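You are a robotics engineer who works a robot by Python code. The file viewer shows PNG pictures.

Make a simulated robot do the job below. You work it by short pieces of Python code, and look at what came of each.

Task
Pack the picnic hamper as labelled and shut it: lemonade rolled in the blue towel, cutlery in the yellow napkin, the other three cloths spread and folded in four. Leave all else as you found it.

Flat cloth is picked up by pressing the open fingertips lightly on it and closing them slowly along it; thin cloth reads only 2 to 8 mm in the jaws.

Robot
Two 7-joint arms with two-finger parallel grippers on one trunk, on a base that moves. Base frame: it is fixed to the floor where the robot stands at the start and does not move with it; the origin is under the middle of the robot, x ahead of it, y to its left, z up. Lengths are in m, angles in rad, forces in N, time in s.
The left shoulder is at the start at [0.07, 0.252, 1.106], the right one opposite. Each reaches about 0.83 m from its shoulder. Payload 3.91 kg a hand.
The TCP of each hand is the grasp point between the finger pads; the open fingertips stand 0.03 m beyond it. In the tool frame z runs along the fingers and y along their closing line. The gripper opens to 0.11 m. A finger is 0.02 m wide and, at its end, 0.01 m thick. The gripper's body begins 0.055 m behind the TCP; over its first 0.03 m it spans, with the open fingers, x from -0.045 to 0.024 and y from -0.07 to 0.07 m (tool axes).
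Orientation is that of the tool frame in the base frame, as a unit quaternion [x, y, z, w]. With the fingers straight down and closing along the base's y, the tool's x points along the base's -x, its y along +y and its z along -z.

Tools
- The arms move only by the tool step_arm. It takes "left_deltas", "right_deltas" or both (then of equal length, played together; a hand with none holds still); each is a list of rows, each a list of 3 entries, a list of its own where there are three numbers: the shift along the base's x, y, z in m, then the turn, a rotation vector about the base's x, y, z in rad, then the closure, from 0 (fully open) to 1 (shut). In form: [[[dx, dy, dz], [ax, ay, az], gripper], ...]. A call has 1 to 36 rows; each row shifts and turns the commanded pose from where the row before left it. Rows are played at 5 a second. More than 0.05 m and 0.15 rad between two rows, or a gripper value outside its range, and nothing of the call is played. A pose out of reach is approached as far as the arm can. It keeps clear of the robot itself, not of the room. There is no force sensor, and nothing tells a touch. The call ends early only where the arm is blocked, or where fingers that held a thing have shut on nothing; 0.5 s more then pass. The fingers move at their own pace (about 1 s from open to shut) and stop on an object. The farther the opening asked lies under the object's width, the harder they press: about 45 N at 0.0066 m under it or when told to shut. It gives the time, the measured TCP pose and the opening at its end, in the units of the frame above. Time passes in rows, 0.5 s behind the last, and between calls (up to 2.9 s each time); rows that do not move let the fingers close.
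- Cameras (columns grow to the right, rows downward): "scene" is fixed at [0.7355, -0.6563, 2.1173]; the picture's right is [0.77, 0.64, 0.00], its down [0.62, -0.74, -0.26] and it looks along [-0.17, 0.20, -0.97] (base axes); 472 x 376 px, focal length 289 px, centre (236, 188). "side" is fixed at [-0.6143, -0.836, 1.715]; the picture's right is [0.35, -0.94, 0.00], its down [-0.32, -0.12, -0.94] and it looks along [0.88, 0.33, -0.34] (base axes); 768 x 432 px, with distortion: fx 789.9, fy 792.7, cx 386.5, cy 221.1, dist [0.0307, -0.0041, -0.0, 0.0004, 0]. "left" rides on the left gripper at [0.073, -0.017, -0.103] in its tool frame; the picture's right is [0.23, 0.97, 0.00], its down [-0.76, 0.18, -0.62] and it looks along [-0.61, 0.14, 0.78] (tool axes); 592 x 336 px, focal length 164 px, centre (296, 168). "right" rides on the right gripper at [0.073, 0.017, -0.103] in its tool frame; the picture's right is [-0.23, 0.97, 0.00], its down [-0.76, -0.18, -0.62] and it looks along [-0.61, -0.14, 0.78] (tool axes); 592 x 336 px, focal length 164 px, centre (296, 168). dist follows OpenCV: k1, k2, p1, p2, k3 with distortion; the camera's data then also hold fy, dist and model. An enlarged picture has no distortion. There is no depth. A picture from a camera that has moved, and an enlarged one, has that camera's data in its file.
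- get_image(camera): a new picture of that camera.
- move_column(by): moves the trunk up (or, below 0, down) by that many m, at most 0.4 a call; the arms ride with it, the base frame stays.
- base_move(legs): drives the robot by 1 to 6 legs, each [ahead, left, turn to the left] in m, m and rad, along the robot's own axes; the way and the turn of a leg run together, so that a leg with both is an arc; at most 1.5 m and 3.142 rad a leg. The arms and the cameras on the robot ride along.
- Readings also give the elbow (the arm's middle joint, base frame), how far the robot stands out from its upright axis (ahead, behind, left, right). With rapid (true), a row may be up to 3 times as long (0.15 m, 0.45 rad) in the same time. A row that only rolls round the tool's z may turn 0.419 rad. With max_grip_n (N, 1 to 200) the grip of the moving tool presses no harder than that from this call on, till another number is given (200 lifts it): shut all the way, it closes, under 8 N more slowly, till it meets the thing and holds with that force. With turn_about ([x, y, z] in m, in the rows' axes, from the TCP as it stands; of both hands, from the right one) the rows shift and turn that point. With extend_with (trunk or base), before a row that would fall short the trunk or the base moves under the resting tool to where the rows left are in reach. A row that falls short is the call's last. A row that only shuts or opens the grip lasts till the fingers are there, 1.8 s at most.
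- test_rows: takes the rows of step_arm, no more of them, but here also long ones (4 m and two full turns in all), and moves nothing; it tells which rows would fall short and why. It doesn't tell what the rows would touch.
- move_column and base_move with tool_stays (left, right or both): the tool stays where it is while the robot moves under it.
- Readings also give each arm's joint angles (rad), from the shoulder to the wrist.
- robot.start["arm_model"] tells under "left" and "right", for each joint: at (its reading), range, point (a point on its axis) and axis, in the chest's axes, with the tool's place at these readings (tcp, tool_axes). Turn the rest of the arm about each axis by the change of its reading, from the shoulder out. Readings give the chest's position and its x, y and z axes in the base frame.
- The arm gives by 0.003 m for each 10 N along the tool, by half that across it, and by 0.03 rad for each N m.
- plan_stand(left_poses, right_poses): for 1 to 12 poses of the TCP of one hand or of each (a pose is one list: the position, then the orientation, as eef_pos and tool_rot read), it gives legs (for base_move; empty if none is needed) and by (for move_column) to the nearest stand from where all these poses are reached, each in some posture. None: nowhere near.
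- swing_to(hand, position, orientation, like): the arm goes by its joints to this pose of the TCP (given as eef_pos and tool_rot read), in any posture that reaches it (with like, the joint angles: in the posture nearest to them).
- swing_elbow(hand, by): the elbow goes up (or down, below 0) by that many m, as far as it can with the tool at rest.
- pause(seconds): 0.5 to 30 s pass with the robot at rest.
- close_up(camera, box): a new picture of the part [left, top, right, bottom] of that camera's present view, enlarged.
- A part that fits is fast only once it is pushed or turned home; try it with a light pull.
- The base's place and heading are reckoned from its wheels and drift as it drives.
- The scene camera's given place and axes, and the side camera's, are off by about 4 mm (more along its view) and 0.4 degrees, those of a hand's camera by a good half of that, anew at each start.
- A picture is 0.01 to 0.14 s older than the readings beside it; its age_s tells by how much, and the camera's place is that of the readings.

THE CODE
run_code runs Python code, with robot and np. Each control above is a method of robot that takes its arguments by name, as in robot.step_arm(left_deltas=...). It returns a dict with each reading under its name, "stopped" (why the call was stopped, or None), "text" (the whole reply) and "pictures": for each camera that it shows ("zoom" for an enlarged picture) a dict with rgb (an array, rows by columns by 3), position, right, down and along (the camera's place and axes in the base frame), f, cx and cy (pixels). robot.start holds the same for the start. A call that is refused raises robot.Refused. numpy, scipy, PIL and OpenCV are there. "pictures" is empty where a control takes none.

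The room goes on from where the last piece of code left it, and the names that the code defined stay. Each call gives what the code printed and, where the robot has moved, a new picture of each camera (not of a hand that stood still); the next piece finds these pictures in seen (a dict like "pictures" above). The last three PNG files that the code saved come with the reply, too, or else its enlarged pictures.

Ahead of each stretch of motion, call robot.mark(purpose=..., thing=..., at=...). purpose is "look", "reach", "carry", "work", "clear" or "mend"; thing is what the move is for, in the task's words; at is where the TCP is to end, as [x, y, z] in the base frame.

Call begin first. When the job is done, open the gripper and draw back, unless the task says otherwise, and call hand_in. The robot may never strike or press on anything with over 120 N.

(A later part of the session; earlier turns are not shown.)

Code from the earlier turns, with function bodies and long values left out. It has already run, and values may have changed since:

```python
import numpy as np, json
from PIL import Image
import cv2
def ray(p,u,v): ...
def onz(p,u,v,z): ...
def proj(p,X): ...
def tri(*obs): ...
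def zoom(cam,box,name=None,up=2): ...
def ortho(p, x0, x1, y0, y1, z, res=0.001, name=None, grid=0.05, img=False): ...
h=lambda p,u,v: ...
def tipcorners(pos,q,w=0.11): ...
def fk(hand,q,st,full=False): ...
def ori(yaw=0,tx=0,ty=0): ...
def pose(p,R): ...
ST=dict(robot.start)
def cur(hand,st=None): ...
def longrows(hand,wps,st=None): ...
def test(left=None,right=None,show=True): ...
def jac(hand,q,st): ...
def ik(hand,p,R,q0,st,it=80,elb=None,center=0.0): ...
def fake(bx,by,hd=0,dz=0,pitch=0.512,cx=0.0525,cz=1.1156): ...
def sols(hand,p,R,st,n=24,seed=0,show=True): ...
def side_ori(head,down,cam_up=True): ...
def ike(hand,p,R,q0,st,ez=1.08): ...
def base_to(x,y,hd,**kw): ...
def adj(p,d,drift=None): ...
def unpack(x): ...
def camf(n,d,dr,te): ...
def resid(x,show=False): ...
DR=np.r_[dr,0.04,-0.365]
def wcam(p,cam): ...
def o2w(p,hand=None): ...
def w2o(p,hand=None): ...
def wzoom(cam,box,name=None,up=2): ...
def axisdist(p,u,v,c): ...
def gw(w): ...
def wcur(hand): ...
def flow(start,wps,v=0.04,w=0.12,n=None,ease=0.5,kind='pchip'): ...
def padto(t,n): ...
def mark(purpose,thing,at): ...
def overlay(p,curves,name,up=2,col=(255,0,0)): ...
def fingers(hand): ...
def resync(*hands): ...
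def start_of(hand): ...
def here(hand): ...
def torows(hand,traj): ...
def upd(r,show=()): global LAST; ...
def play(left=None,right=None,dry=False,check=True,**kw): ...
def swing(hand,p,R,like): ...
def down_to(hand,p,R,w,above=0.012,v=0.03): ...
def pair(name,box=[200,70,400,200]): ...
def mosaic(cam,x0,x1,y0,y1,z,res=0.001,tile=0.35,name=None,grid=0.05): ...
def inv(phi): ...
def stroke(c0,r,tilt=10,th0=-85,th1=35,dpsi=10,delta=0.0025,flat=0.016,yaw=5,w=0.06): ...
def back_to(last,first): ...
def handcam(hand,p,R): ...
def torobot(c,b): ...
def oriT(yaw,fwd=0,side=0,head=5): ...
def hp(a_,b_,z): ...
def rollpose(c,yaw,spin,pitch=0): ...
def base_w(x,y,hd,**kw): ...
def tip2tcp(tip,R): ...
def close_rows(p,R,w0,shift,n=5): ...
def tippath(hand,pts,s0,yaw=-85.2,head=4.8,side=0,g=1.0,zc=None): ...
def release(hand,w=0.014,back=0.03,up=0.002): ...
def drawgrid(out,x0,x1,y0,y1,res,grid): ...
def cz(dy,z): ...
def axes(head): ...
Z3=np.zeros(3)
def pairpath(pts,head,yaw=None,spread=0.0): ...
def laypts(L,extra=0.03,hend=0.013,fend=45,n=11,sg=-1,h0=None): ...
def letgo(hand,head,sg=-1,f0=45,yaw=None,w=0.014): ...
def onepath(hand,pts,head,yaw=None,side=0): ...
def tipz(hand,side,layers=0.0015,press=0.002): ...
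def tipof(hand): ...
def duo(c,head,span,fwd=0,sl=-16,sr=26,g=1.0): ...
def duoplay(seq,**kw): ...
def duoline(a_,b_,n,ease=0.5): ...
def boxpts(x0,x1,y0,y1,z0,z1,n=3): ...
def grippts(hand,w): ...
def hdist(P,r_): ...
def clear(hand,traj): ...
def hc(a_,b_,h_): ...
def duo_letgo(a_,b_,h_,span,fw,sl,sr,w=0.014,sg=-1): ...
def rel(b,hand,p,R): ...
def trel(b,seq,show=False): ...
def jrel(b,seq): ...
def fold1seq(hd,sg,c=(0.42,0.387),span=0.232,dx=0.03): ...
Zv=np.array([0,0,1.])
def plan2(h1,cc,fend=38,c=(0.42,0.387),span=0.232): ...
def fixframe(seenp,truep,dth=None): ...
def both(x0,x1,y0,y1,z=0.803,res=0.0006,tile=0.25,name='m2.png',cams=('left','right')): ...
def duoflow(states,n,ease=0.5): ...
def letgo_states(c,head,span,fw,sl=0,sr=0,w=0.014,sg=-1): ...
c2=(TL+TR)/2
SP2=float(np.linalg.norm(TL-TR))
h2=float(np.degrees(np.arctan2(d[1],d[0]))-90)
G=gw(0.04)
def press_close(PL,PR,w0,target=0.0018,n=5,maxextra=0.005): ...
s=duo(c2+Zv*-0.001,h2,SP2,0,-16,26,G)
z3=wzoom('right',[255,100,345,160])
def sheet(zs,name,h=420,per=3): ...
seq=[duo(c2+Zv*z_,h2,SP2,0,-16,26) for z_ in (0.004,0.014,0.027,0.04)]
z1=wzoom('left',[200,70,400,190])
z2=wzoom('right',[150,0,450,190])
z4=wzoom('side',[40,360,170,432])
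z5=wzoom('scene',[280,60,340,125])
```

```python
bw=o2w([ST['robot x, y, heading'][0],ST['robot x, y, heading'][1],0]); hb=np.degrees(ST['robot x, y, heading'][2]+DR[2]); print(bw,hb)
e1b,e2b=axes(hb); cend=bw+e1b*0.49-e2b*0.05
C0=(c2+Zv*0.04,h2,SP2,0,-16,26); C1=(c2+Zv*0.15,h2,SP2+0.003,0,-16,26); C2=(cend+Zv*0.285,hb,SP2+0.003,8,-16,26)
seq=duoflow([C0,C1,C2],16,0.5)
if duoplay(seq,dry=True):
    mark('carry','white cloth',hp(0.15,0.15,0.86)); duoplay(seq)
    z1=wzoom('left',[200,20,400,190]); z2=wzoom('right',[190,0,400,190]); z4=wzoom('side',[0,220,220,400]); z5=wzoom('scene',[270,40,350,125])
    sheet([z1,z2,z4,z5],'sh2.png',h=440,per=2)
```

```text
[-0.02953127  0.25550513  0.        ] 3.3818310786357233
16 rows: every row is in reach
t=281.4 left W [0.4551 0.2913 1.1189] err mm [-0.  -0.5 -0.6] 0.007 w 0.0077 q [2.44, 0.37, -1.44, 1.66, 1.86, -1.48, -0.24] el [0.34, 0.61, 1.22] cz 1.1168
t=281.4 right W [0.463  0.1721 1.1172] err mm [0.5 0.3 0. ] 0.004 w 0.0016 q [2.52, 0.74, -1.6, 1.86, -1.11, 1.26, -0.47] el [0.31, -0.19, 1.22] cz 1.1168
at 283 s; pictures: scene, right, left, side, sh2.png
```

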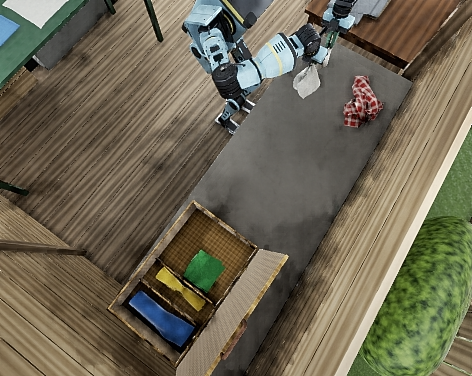

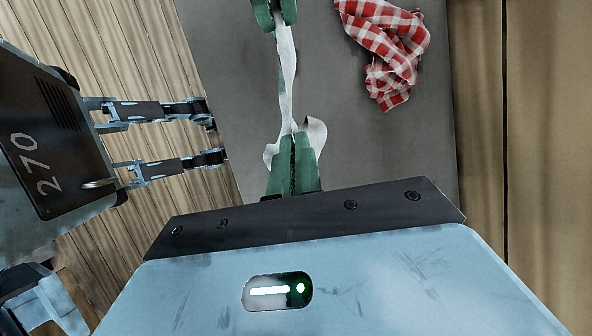

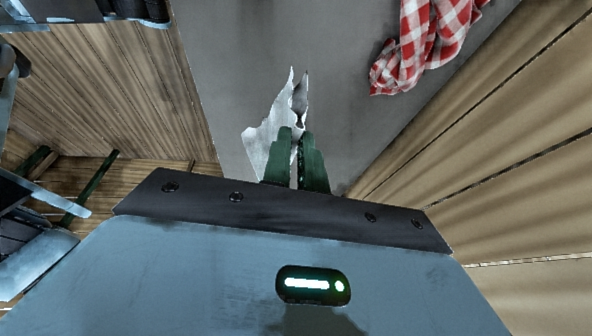

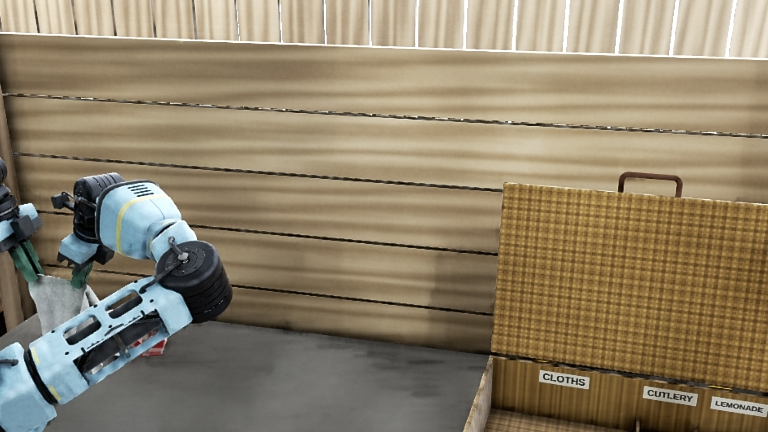

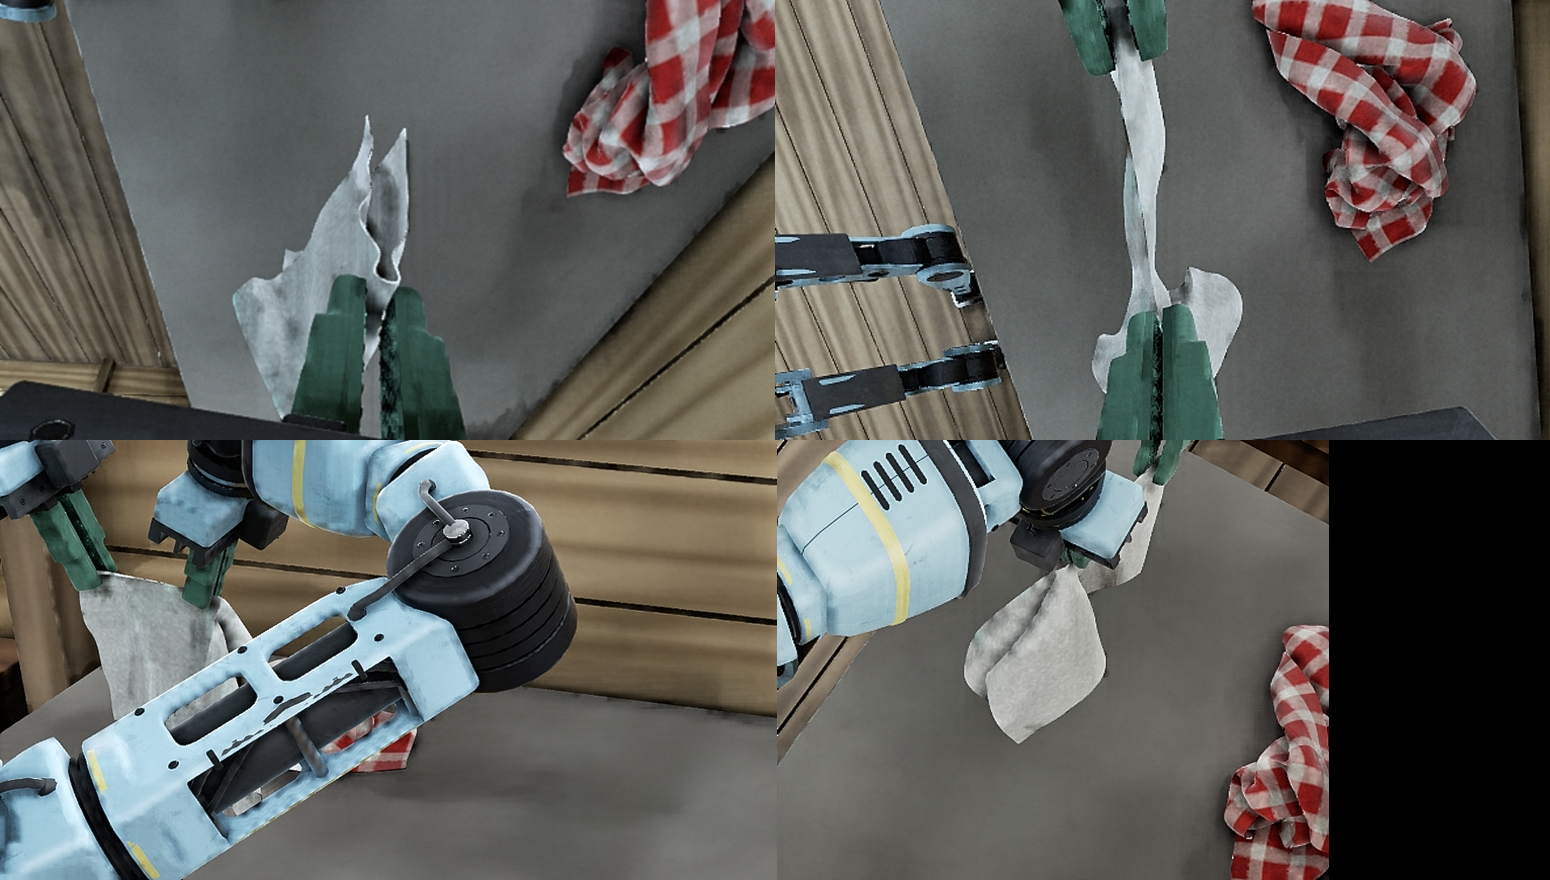

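```python
z1=wzoom('left',[230,50,330,190]); z2=wzoom('right',[250,80,340,190]); z4=wzoom('side',[10,260,130,380]); z5=wzoom('scene',[285,50,335,105])
sheet([z1,z2,z4,z5],'sh3.png',h=600,per=2)
print(tipof('left'),tipof('right'))
```

```text
[0.45964781 0.28386217 1.0910051 ] [0.46548203 0.18513226 1.09050697]
at 283 s; pictures: none, as the robot has not moved
```

View /workdir/runs/start0/sh3.png

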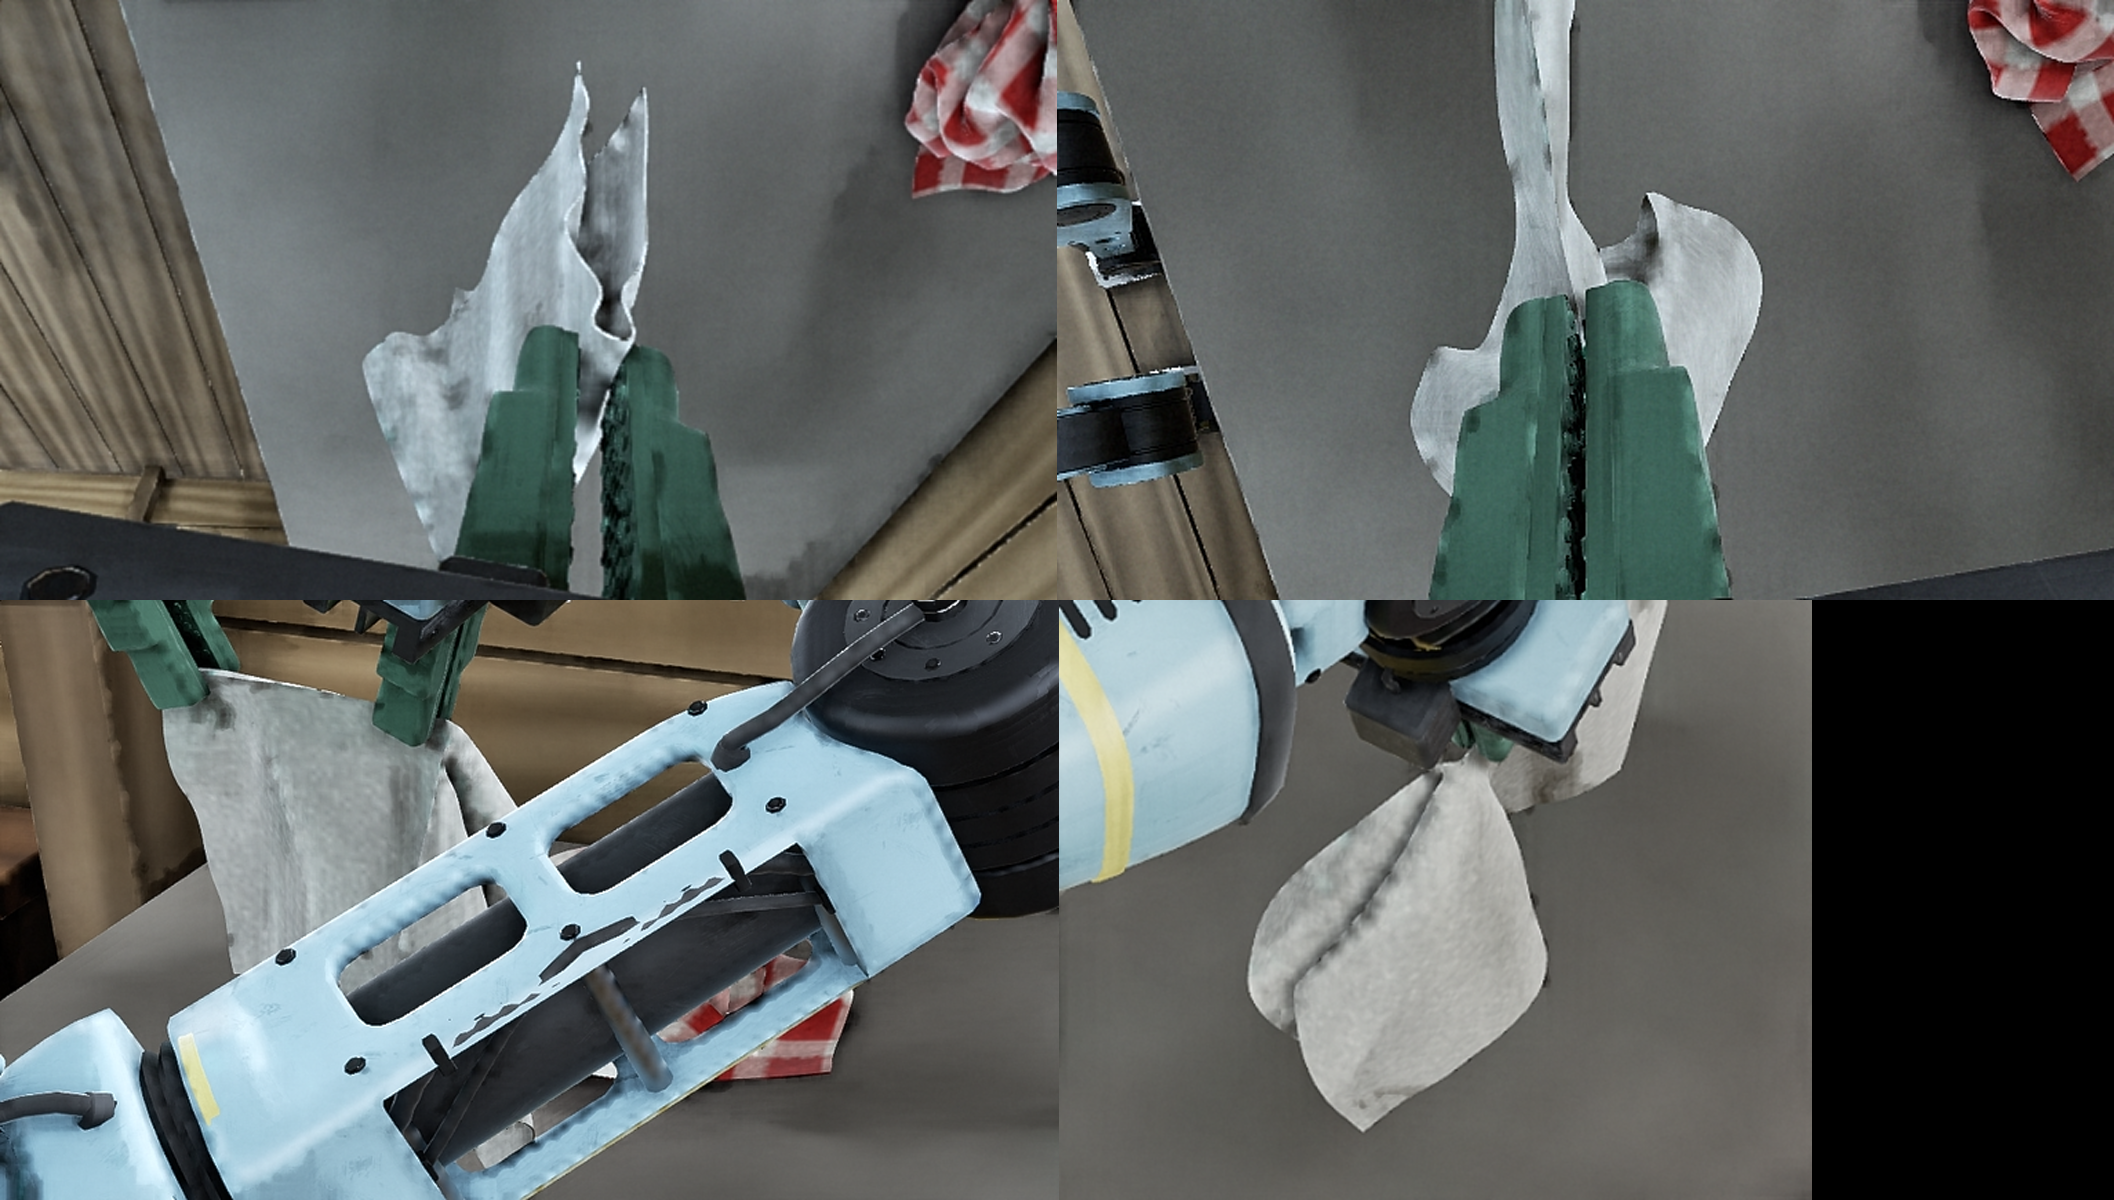

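```python
SPc=SP2+0.003
D1=([0.468,0.205,0.222],hb,SPc,4,-16,26); D2=([0.465,0.27,0.165],hb,SPc,0,-16,26); D3=([0.458,0.40,0.118],hb,SPc,0,-16,26)
seq=duoflow([C2,D1,D2,D3],15,0.5)
if duoplay(seq,dry=True):
    mark('mend','white cloth',seq[-1][0][0]); duoplay(seq)
    z1=wzoom('left',[200,20,400,190]); z2=wzoom('right',[170,60,420,210]); z4=wzoom('side',[0,300,200,432]); z5=wzoom('scene',[275,40,350,125])
    sheet([z1,z2,z4,z5],'sh4.png',h=440,per=2)
```

```text
15 rows: every row is in reach
t=286.6 left W [0.4546 0.4575 0.9522] err mm [ 0.  -0.1 -0.6] 0.007 w 0.002 q [2.14, 0.83, -1.56, 1.88, 1.76, -1.36, -0.53] el [0.28, 0.74, 1.12] cz 1.1164
t=286.6 right W [0.4619 0.3382 0.9505] err mm [0.2 0.7 0.1] 0.002 w 0.0016 q [2.25, 0.28, -1.75, 1.65, -1.3, 0.99, -0.28] el [0.39, -0.05, 1.16] cz 1.1164
at 287 s; pictures: scene, right, left, side, sh4.png
```

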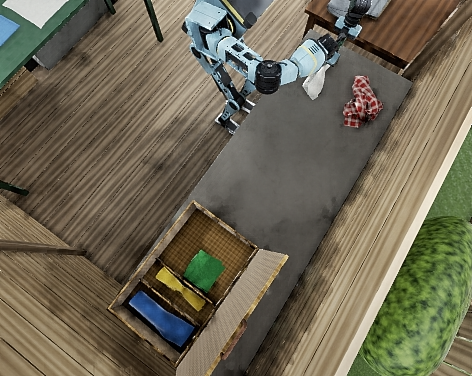

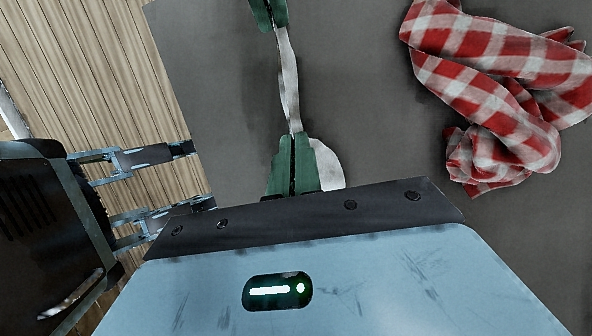

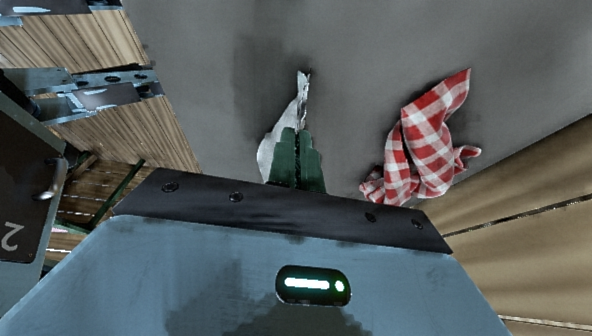

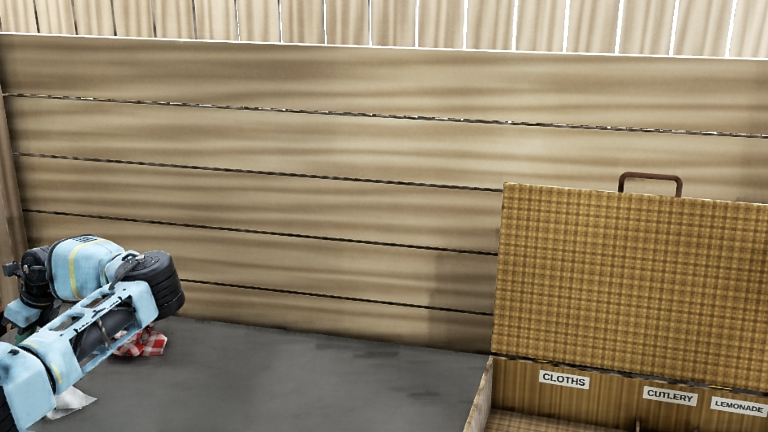

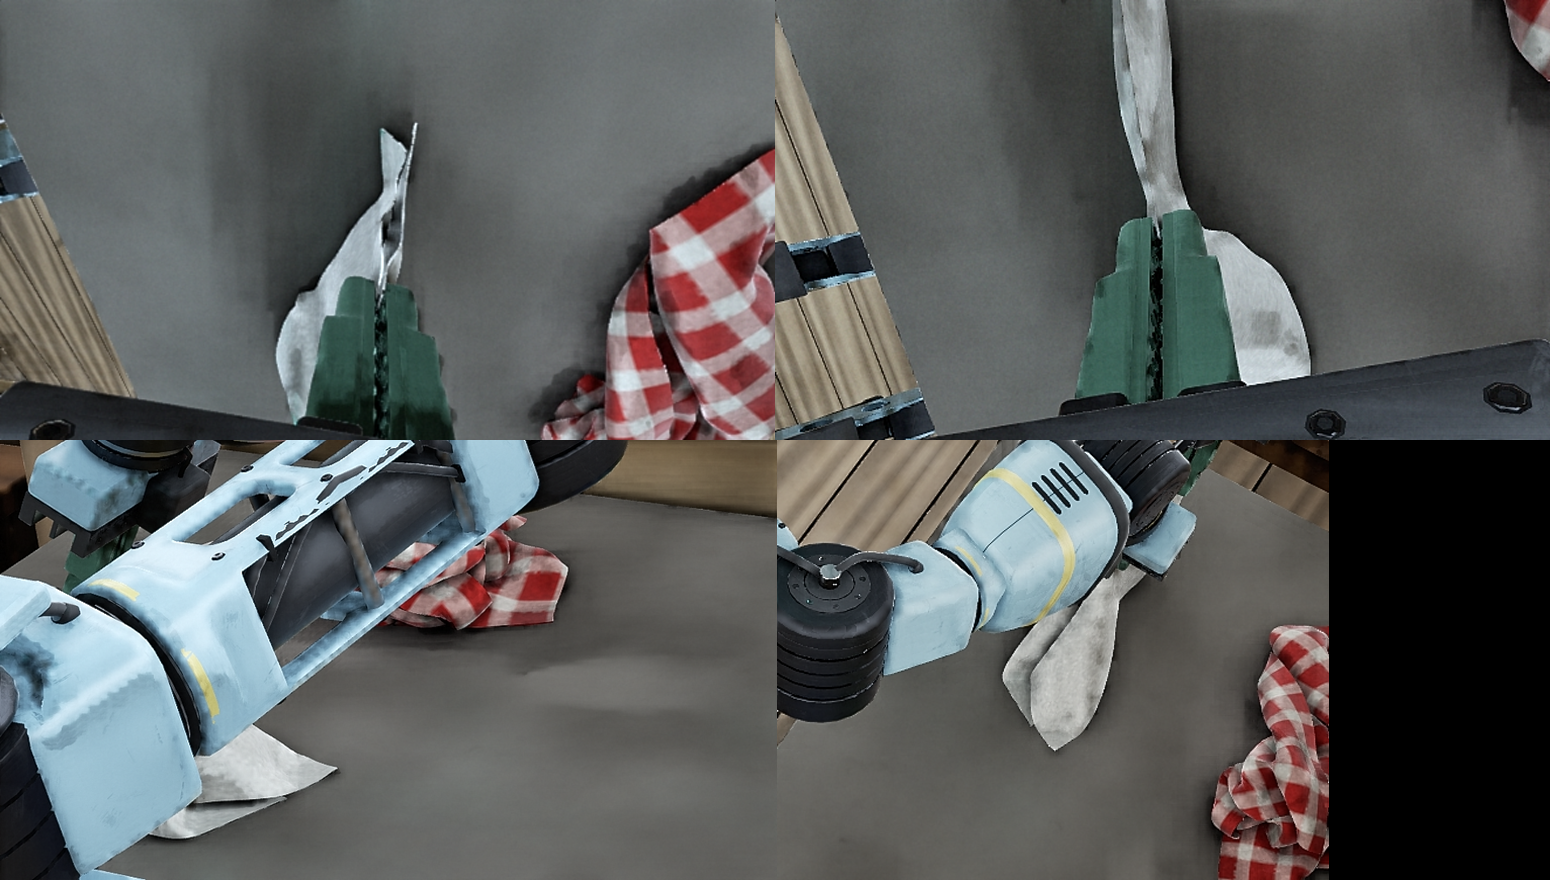

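```python
sA=wzoom('scene',[295,70,335,105]); sB=wzoom('side',[35,380,110,425])
print(sA['rgb'].shape,sB['rgb'].shape)
sheet([sA['rgb'],sB['rgb']],'sh5.png',h=sA['rgb'].shape[0]*2,per=2)
Image.fromarray(cv2.resize(sA['rgb'],None,fx=2,fy=2,interpolation=cv2.INTER_CUBIC)).save('a.png'); Image.fromarray(sB['rgb']).save('b.png')
m=mosaic('scene',0.33,0.63,0.12,0.42,0.808,res=0.0005,tile=0.15,name='m1.png')
```

```text
(376, 472, 3) (435, 768, 3)
at 287 s; pictures: a.png, b.png, m1.png
```

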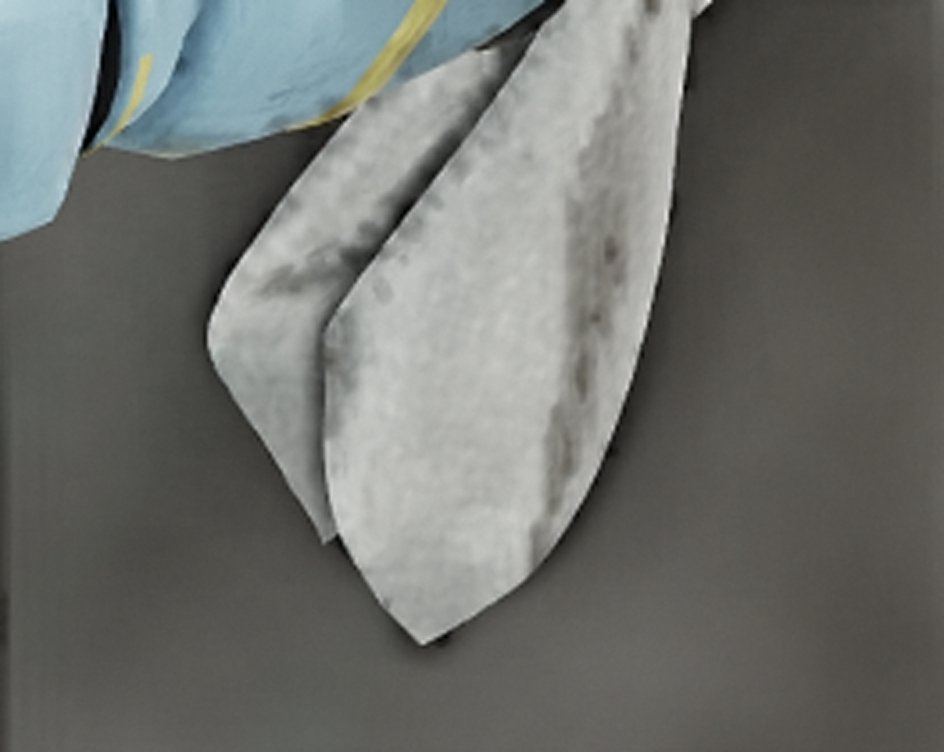

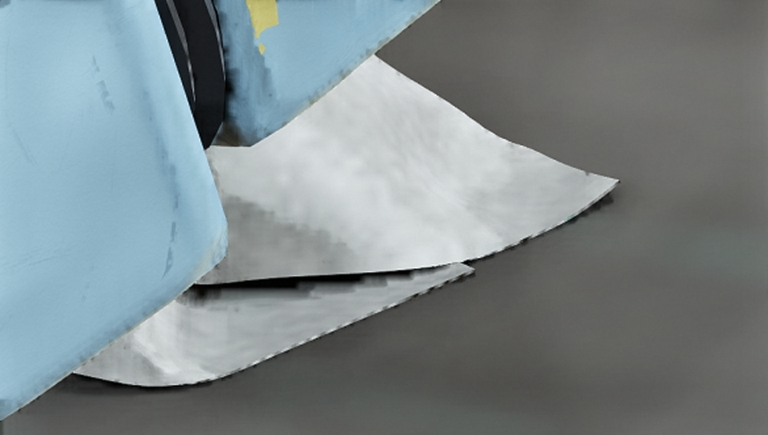

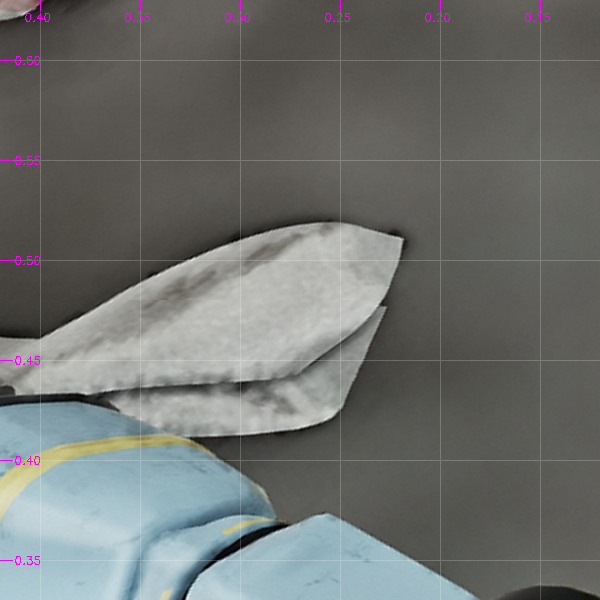

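```python
D4=([0.40,0.425,0.025],hb,SPc,12,-16,26)
seq=duoline(D3,D4,6,0.6)
rel_=[duo(np.array(D4[0])+[0,0,dz],hb,SPc+ds,12,-16,26,gw(0.016)) for dz,ds in ((0.0,0),(0.003,0),(0.012,0.0),(0.04,0.01))]
seq+=rel_
W0=0.036
QR_=oriT(55-90,0,0,55); QL_=oriT(40-90,0,0,40)
hR=np.array([0.50,0.235,0.832+0.09]); hL=np.array([0.39,0.44,0.834+0.13])
tr=flow(seq[-1][1],[(np.array([0.43,0.31,0.945]),oriT(20-90,4,10,20),gw(W0)),(hR,QR_,gw(W0))],v=0.04)
tl=flow(seq[-1][0],[(hL,QL_,gw(W0))],v=0.04,n=len(tr))
L_=[a[0] for a in seq]+tl; R_=[a[1] for a in seq]+tr
if play(left=L_,right=R_,dry=True):
    mark('mend','white cloth',hR); play(left=L_,right=R_)
    _=both(0.30,0.62,0.14,0.54,z=0.805,cams=('left','right','scene'),res=0.0007)
```

```text
20 rows: every row is in reach
t=291.5 left W [0.3902 0.4399 0.9631] err mm [ 0.2 -0.1 -0.9] 0.006 w 0.036 q [2.25, 0.74, -1.62, 2.09, 1.71, -1.57, 0.42] el [0.3, 0.72, 1.15] cz 1.1162
t=291.5 right W [0.5012 0.2348 0.9229] err mm [ 1.2 -0.2  0.9] 0.003 w 0.0356 q [2.32, 0.28, -1.9, 1.55, -1.32, 1.33, -1.28] el [0.38, -0.05, 1.18] cz 1.1162
at 292 s; pictures: scene, right, left, side, m2.png
```

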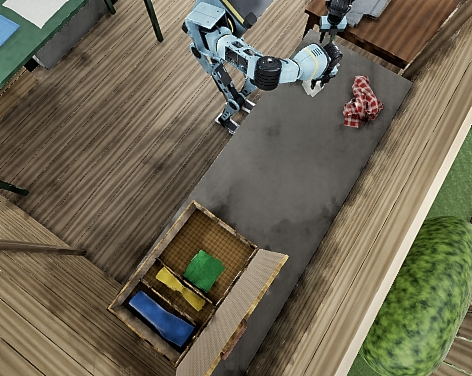

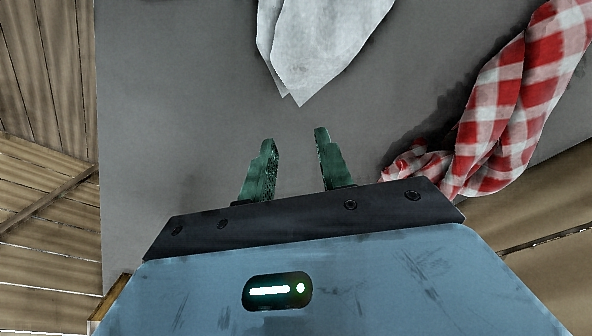

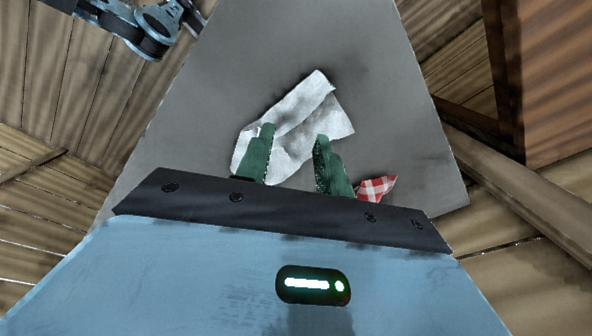

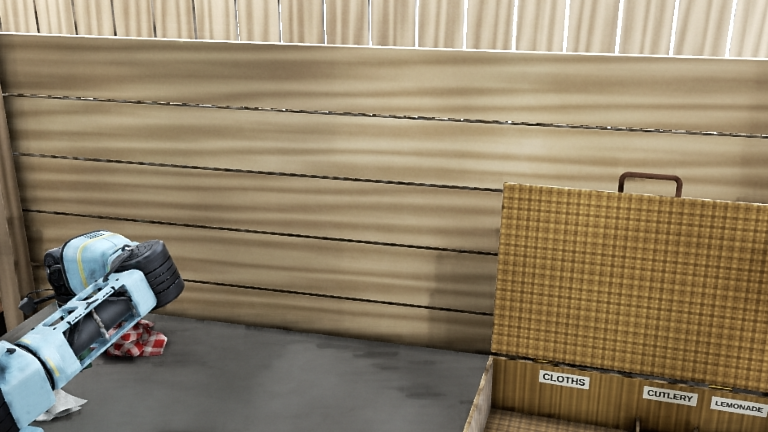

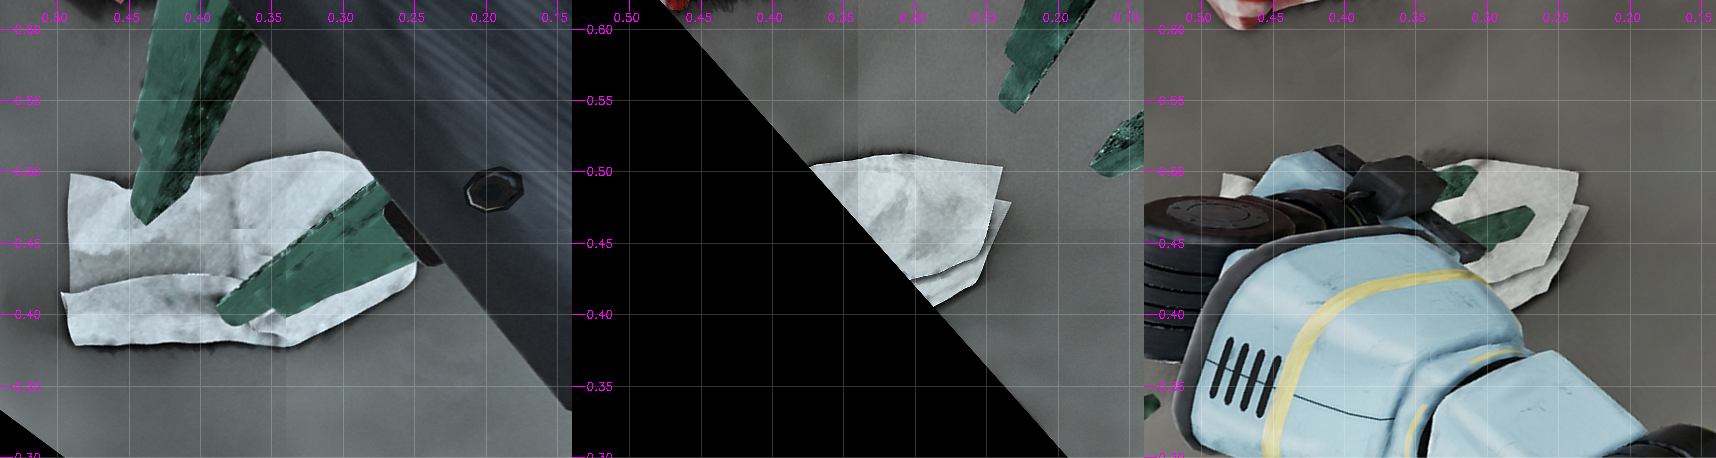

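```python
def view(cam,x0,x1,y0,y1,z,res=0.0002,tile=0.15,grid=0.01):
    m=mosaic(cam,x0,x1,y0,y1,z,res=res,tile=tile); im=m.copy()
    for x in np.arange(np.ceil(x0/grid)*grid,x1,grid):
        r=int(round((x1-x)/res)); big=abs(x/0.02-round(x/0.02))<1e-6
        if 0<=r<im.shape[0]:
            im[r]=(im[r]*0.75+np.array([255,255,0])*0.25).astype(np.uint8)
            if big or grid>=0.02: cv2.putText(im,'%.2f'%x,(2,r-2),cv2.FONT_HERSHEY_SIMPLEX,0.4,(255,0,255),1)
    for y in np.arange(np.ceil(y0/grid)*grid,y1,grid):
        c=int(round((y1-y)/res)); big=abs(y/0.02-round(y/0.02))<1e-6
        if 0<=c<im.shape[1]:
            im[:,c]=(im[:,c]*0.75+np.array([255,255,0])*0.25).astype(np.uint8)
            if big or grid>=0.02: cv2.putText(im,'%.2f'%y,(c+2,12),cv2.FONT_HERSHEY_SIMPLEX,0.4,(255,0,255),1)
    return im
a_=view('left',0.37,0.53,0.38,0.52,0.805,res=0.00025); b_=view('right',0.37,0.53,0.21,0.35,0.805,res=0.00025)
Image.fromarray(np.hstack([a_,b_])).save('v1.png')
z4=wzoom('side',[20,370,120,432],'sd.png',up=1)
```

```text
at 292 s; pictures: v1.png, sd.png
```

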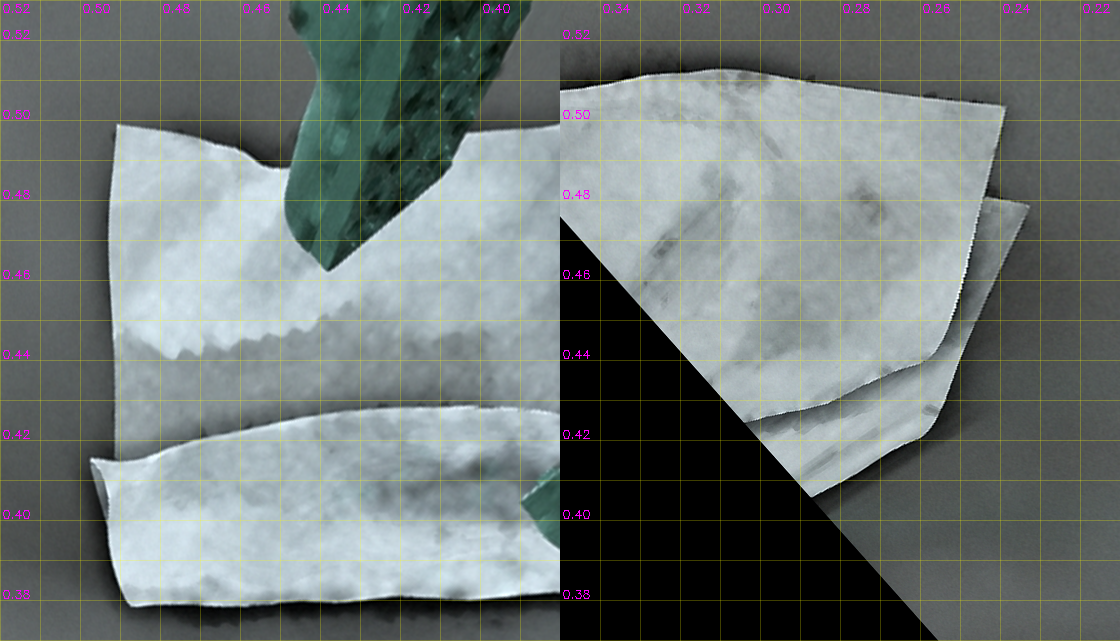

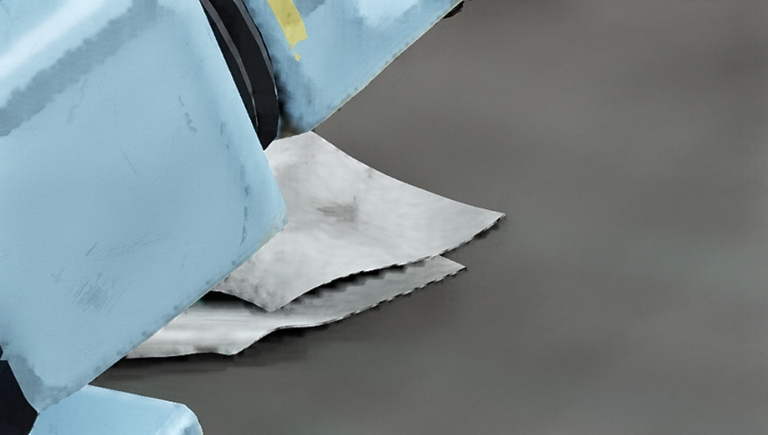

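```python
W0=0.03
pL=np.array([0.489,0.466,0.8335]); QL_=ori(-11); pR=np.array([0.498,0.265,0.8317]); QR_=ori(-6)
tl=flow(here('left'),[(pL+[-0.01,0,0.055],QL_,gw(W0)),(pL+[0,0,0.012],QL_,gw(W0))],v=0.03)
tr=flow(here('right'),[(pR+[0,0,0.04],QR_,gw(W0)),(pR+[0,0,0.012],QR_,gw(W0))],v=0.03,n=len(tl))
if play(left=tl,right=tr,dry=True):
    mark('mend','white cloth',pR); play(left=tl,right=tr)
    a_=view('left',0.42,0.54,0.40,0.52,0.804,res=0.00025); b_=view('right',0.42,0.54,0.21,0.33,0.804,res=0.00025)
    Image.fromarray(np.hstack([a_,b_])).save('v2.png'); _=pair('p.png',[220,60,380,180])
```

```text
8 rows: every row is in reach
t=293.6 left W [0.4899 0.4661 0.8445] err mm [ 0.9  0.1 -1. ] 0.006 w 0.0301 q [2.04, 0.64, -1.73, 1.67, 1.51, -1.4, 0.8] el [0.32, 0.69, 1.09] cz 1.1189
t=293.6 right W [0.4996 0.2651 0.8435] err mm [ 1.6  0.1 -0.2] 0.004 w 0.0295 q [2.15, 0.18, -1.92, 1.45, -1.45, 1.25, -1.75] el [0.39, -0.02, 1.12] cz 1.1189
at 294 s; pictures: scene, right, left, side, v2.png, p.png
```

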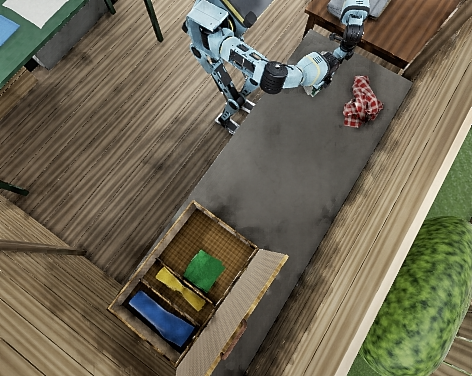

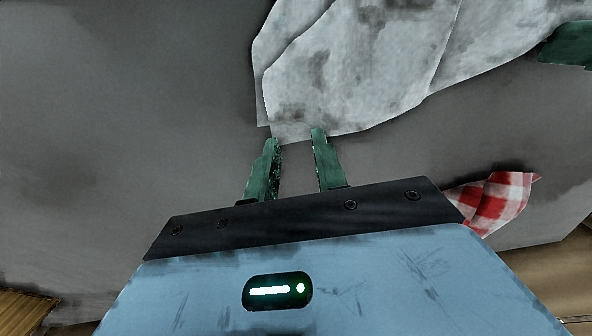

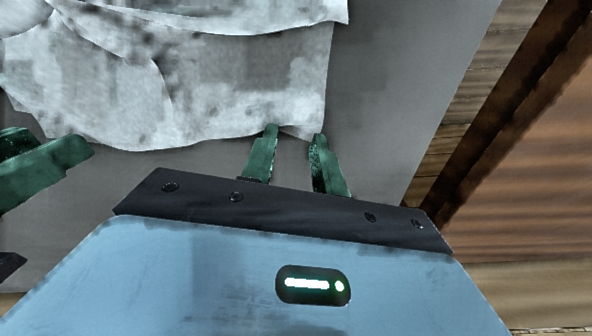

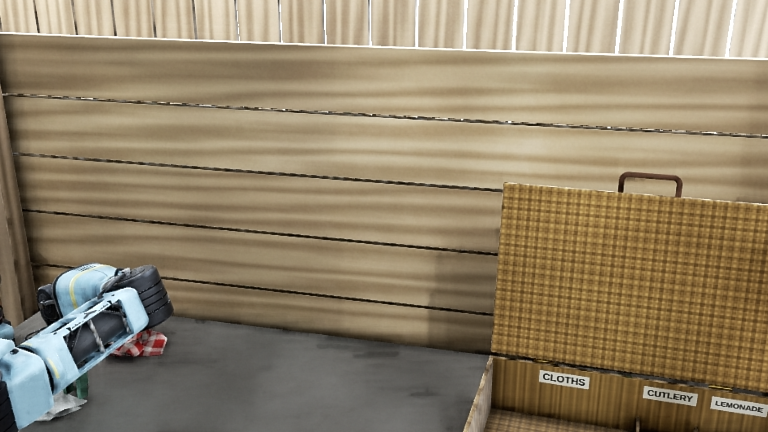

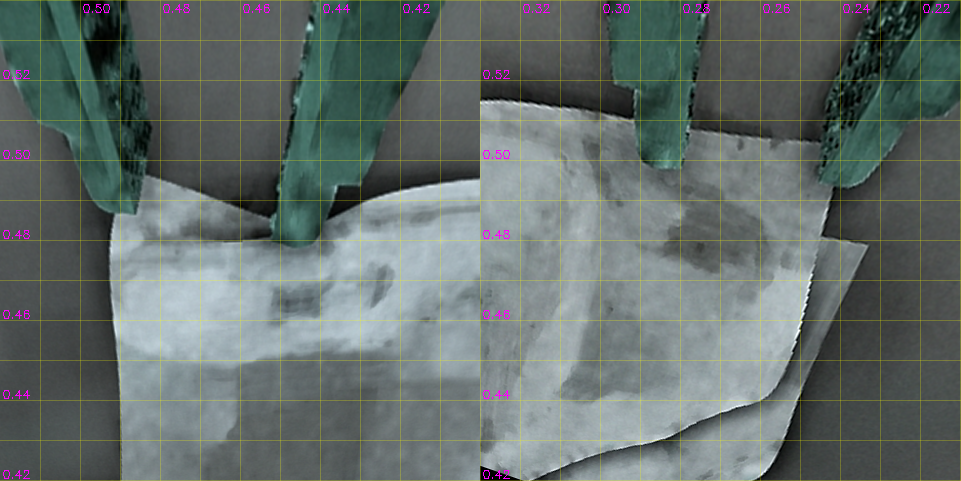

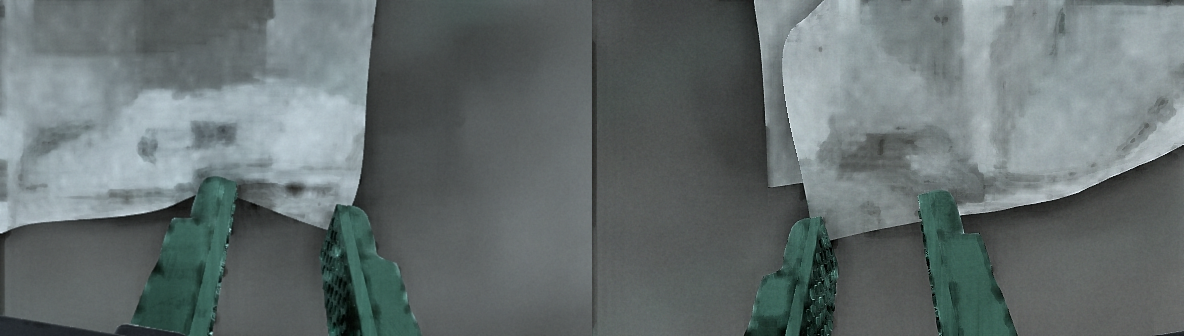

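```python
def enh(z,lo=1,hi=99.5):
    g=z['rgb'].astype(float); a,b=np.percentile(g,lo),np.percentile(g,hi); return np.clip((g-a)/(b-a)*255,0,255).astype(np.uint8)
z1=wzoom('left',[240,90,340,150]); z2=wzoom('scene',[315,42,345,72]); z3=wzoom('right',[470,0,592,70])
sheet([enh(z1),enh(z2),enh(z3)],'sh6.png',h=560,per=2)
Image.fromarray(cv2.resize(enh(z1),None,fx=2,fy=2,interpolation=cv2.INTER_CUBIC)).save('a1.png')
```

```text
at 294 s; pictures: sh6.png, a1.png
```

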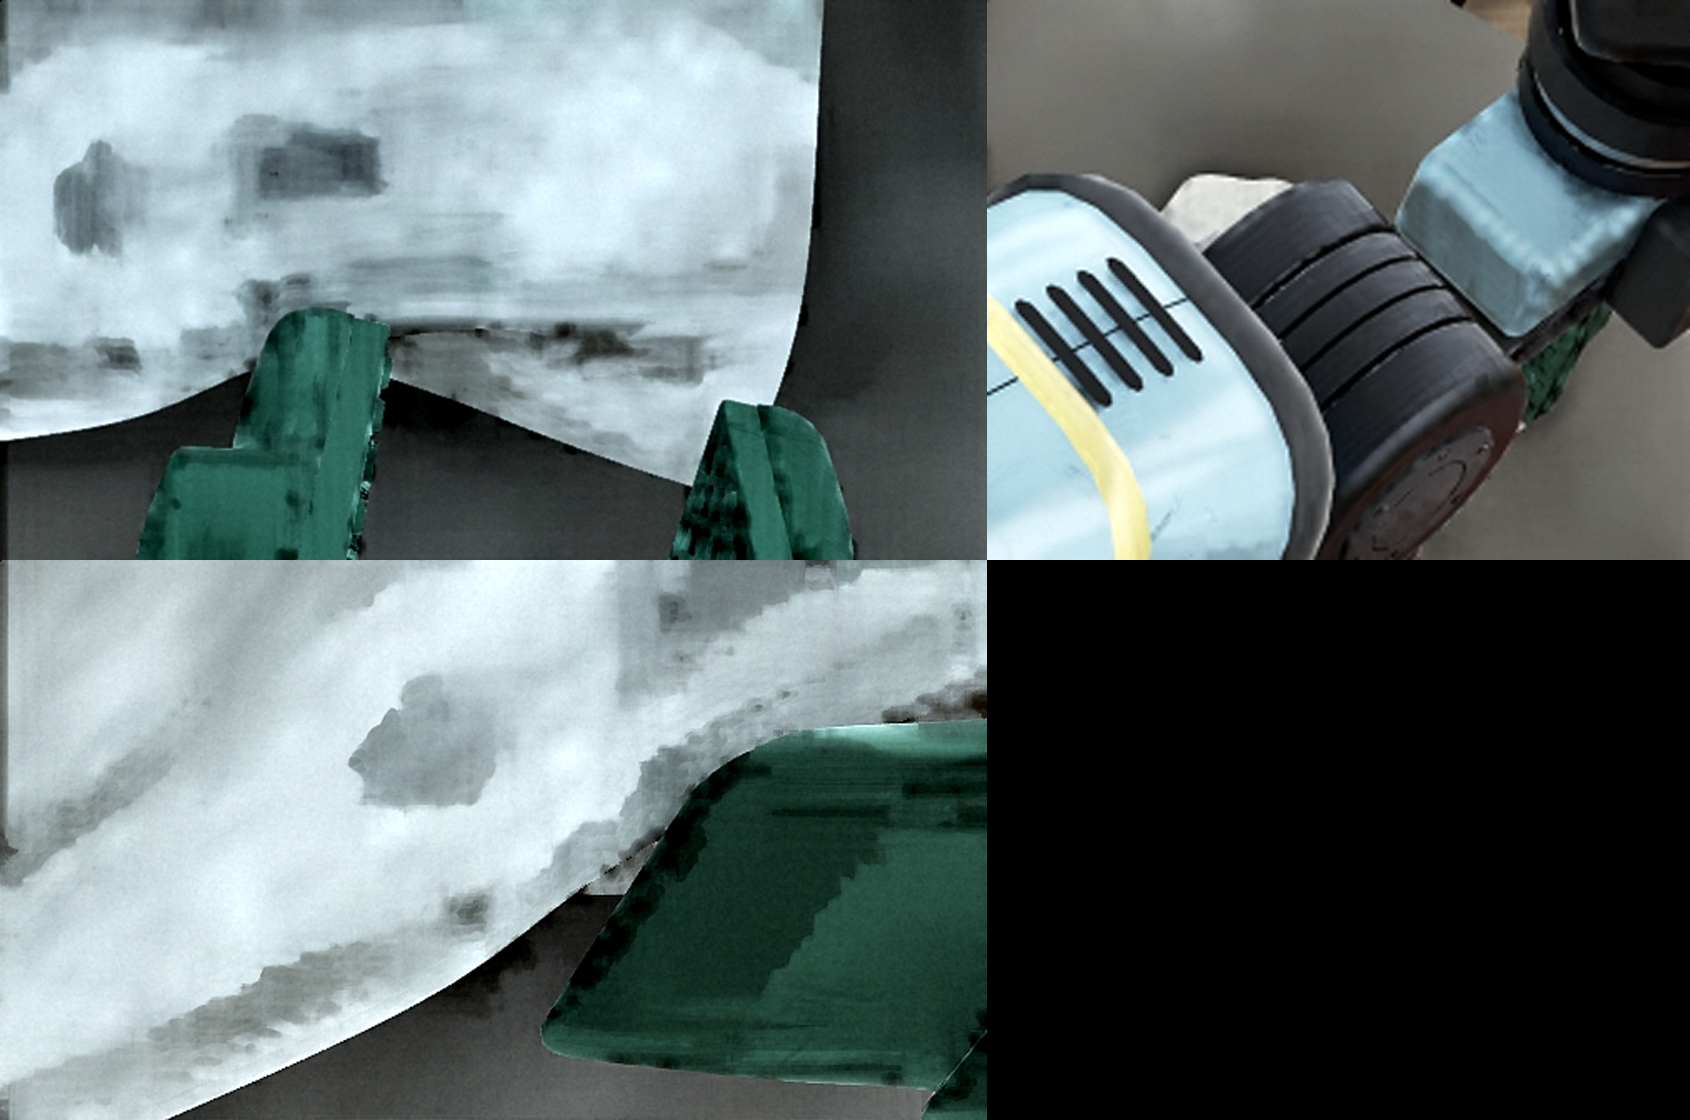

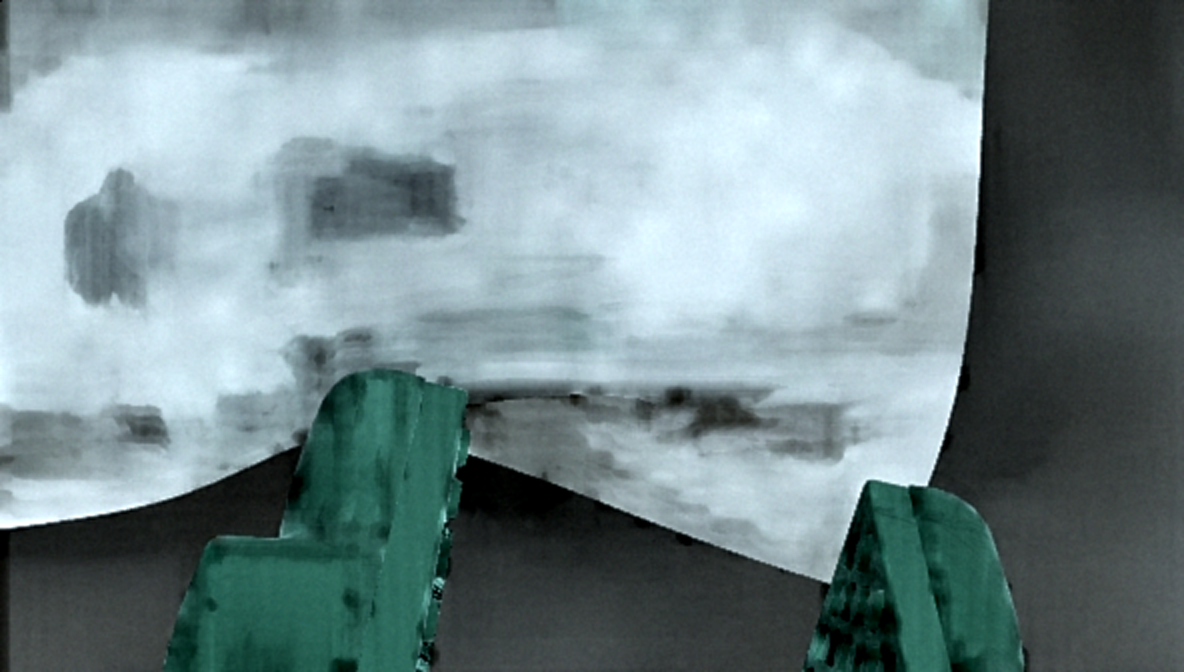

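```python
pL=np.array([0.485,0.467,0.8335]); pR=np.array([0.4965,0.266,0.8315])
play(left=[(pL+[0,0,0.005],QL_,gw(W0))],right=[(pR+[0,0,0.005],QR_,gw(W0))])
press_close((pL-[0,0,0.0012],QL_),(pR-[0,0,0.0012],QR_),W0,n=4)
l0,r0=here('left'),here('right')
play(left=[(l0[0]+[0,0,z_],QL_,1) for z_ in (0.006,0.02,0.04)],right=[(r0[0]+[0,0,z_],QR_,1) for z_ in (0.006,0.02,0.04)])
z1=wzoom('left',[170,20,400,190]); z2=wzoom('right',[200,20,430,190]); z4=wzoom('side',[0,340,150,432]); z5=wzoom('scene',[285,40,355,110])
sheet([z1,z2,z4,z5],'sh4.png',h=440,per=2)
```

```text
t=294.2 left W [0.4855 0.4672 0.8388] err mm [0.5 0.2 0.3] 0.006 w 0.0301 q [2.02, 0.65, -1.74, 1.69, 1.5, -1.39, 0.8] el [0.32, 0.69, 1.09] cz 1.1189
t=294.2 right W [0.4969 0.266  0.8375] err mm [ 0.4 -0.   1. ] 0.004 w 0.0295 q [2.14, 0.18, -1.92, 1.45, -1.46, 1.24, -1.74] el [0.39, -0.02, 1.12] cz 1.1189
t=294.8 left W [0.4855 0.4669 0.8348] err mm [ 0.5 -0.1  2.5] 0.002 w 0.0299 q [2.02, 0.65, -1.73, 1.68, 1.5, -1.38, 0.8] el [0.32, 0.69, 1.09] cz 1.1188
t=294.8 right W [0.4966 0.2661 0.8318] err mm [0.1 0.1 1.5] 0.002 w 0.0295 q [2.13, 0.18, -1.93, 1.45, -1.47, 1.23, -1.74] el [0.39, -0.02, 1.12] cz 1.1188
t=297.4 left W [0.4856 0.466  0.8347] err mm [ 0.6 -1.   2.4] 0.010 w 0.0016 q [2.01, 0.65, -1.73, 1.69, 1.5, -1.37, 0.8] el [0.32, 0.69, 1.09] cz 1.1187
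t=297.4 right W [0.497  0.2662 0.8319] err mm [0.5 0.2 1.6] 0.005 w 0.0016 q [2.13, 0.18, -1.93, 1.44, -1.47, 1.24, -1.74] el [0.39, -0.02, 1.12] cz 1.1187
t=298.4 left W [0.4851 0.4666 0.8722] err mm [ 0.1 -0.4 -0.1] 0.006 w 0.0016 q [2.1, 0.66, -1.72, 1.72, 1.57, -1.42, 0.81] el [0.32, 0.7, 1.11] cz 1.1164
t=298.4 right W [0.4969 0.2663 0.8712] err mm [0.4 0.3 0.9] 0.005 w 0.0016 q [2.21, 0.19, -1.91, 1.48, -1.4, 1.28, -1.74] el [0.39, -0.02, 1.14] cz 1.1164
at 299 s; pictures: scene, right, left, side, sh4.png
```

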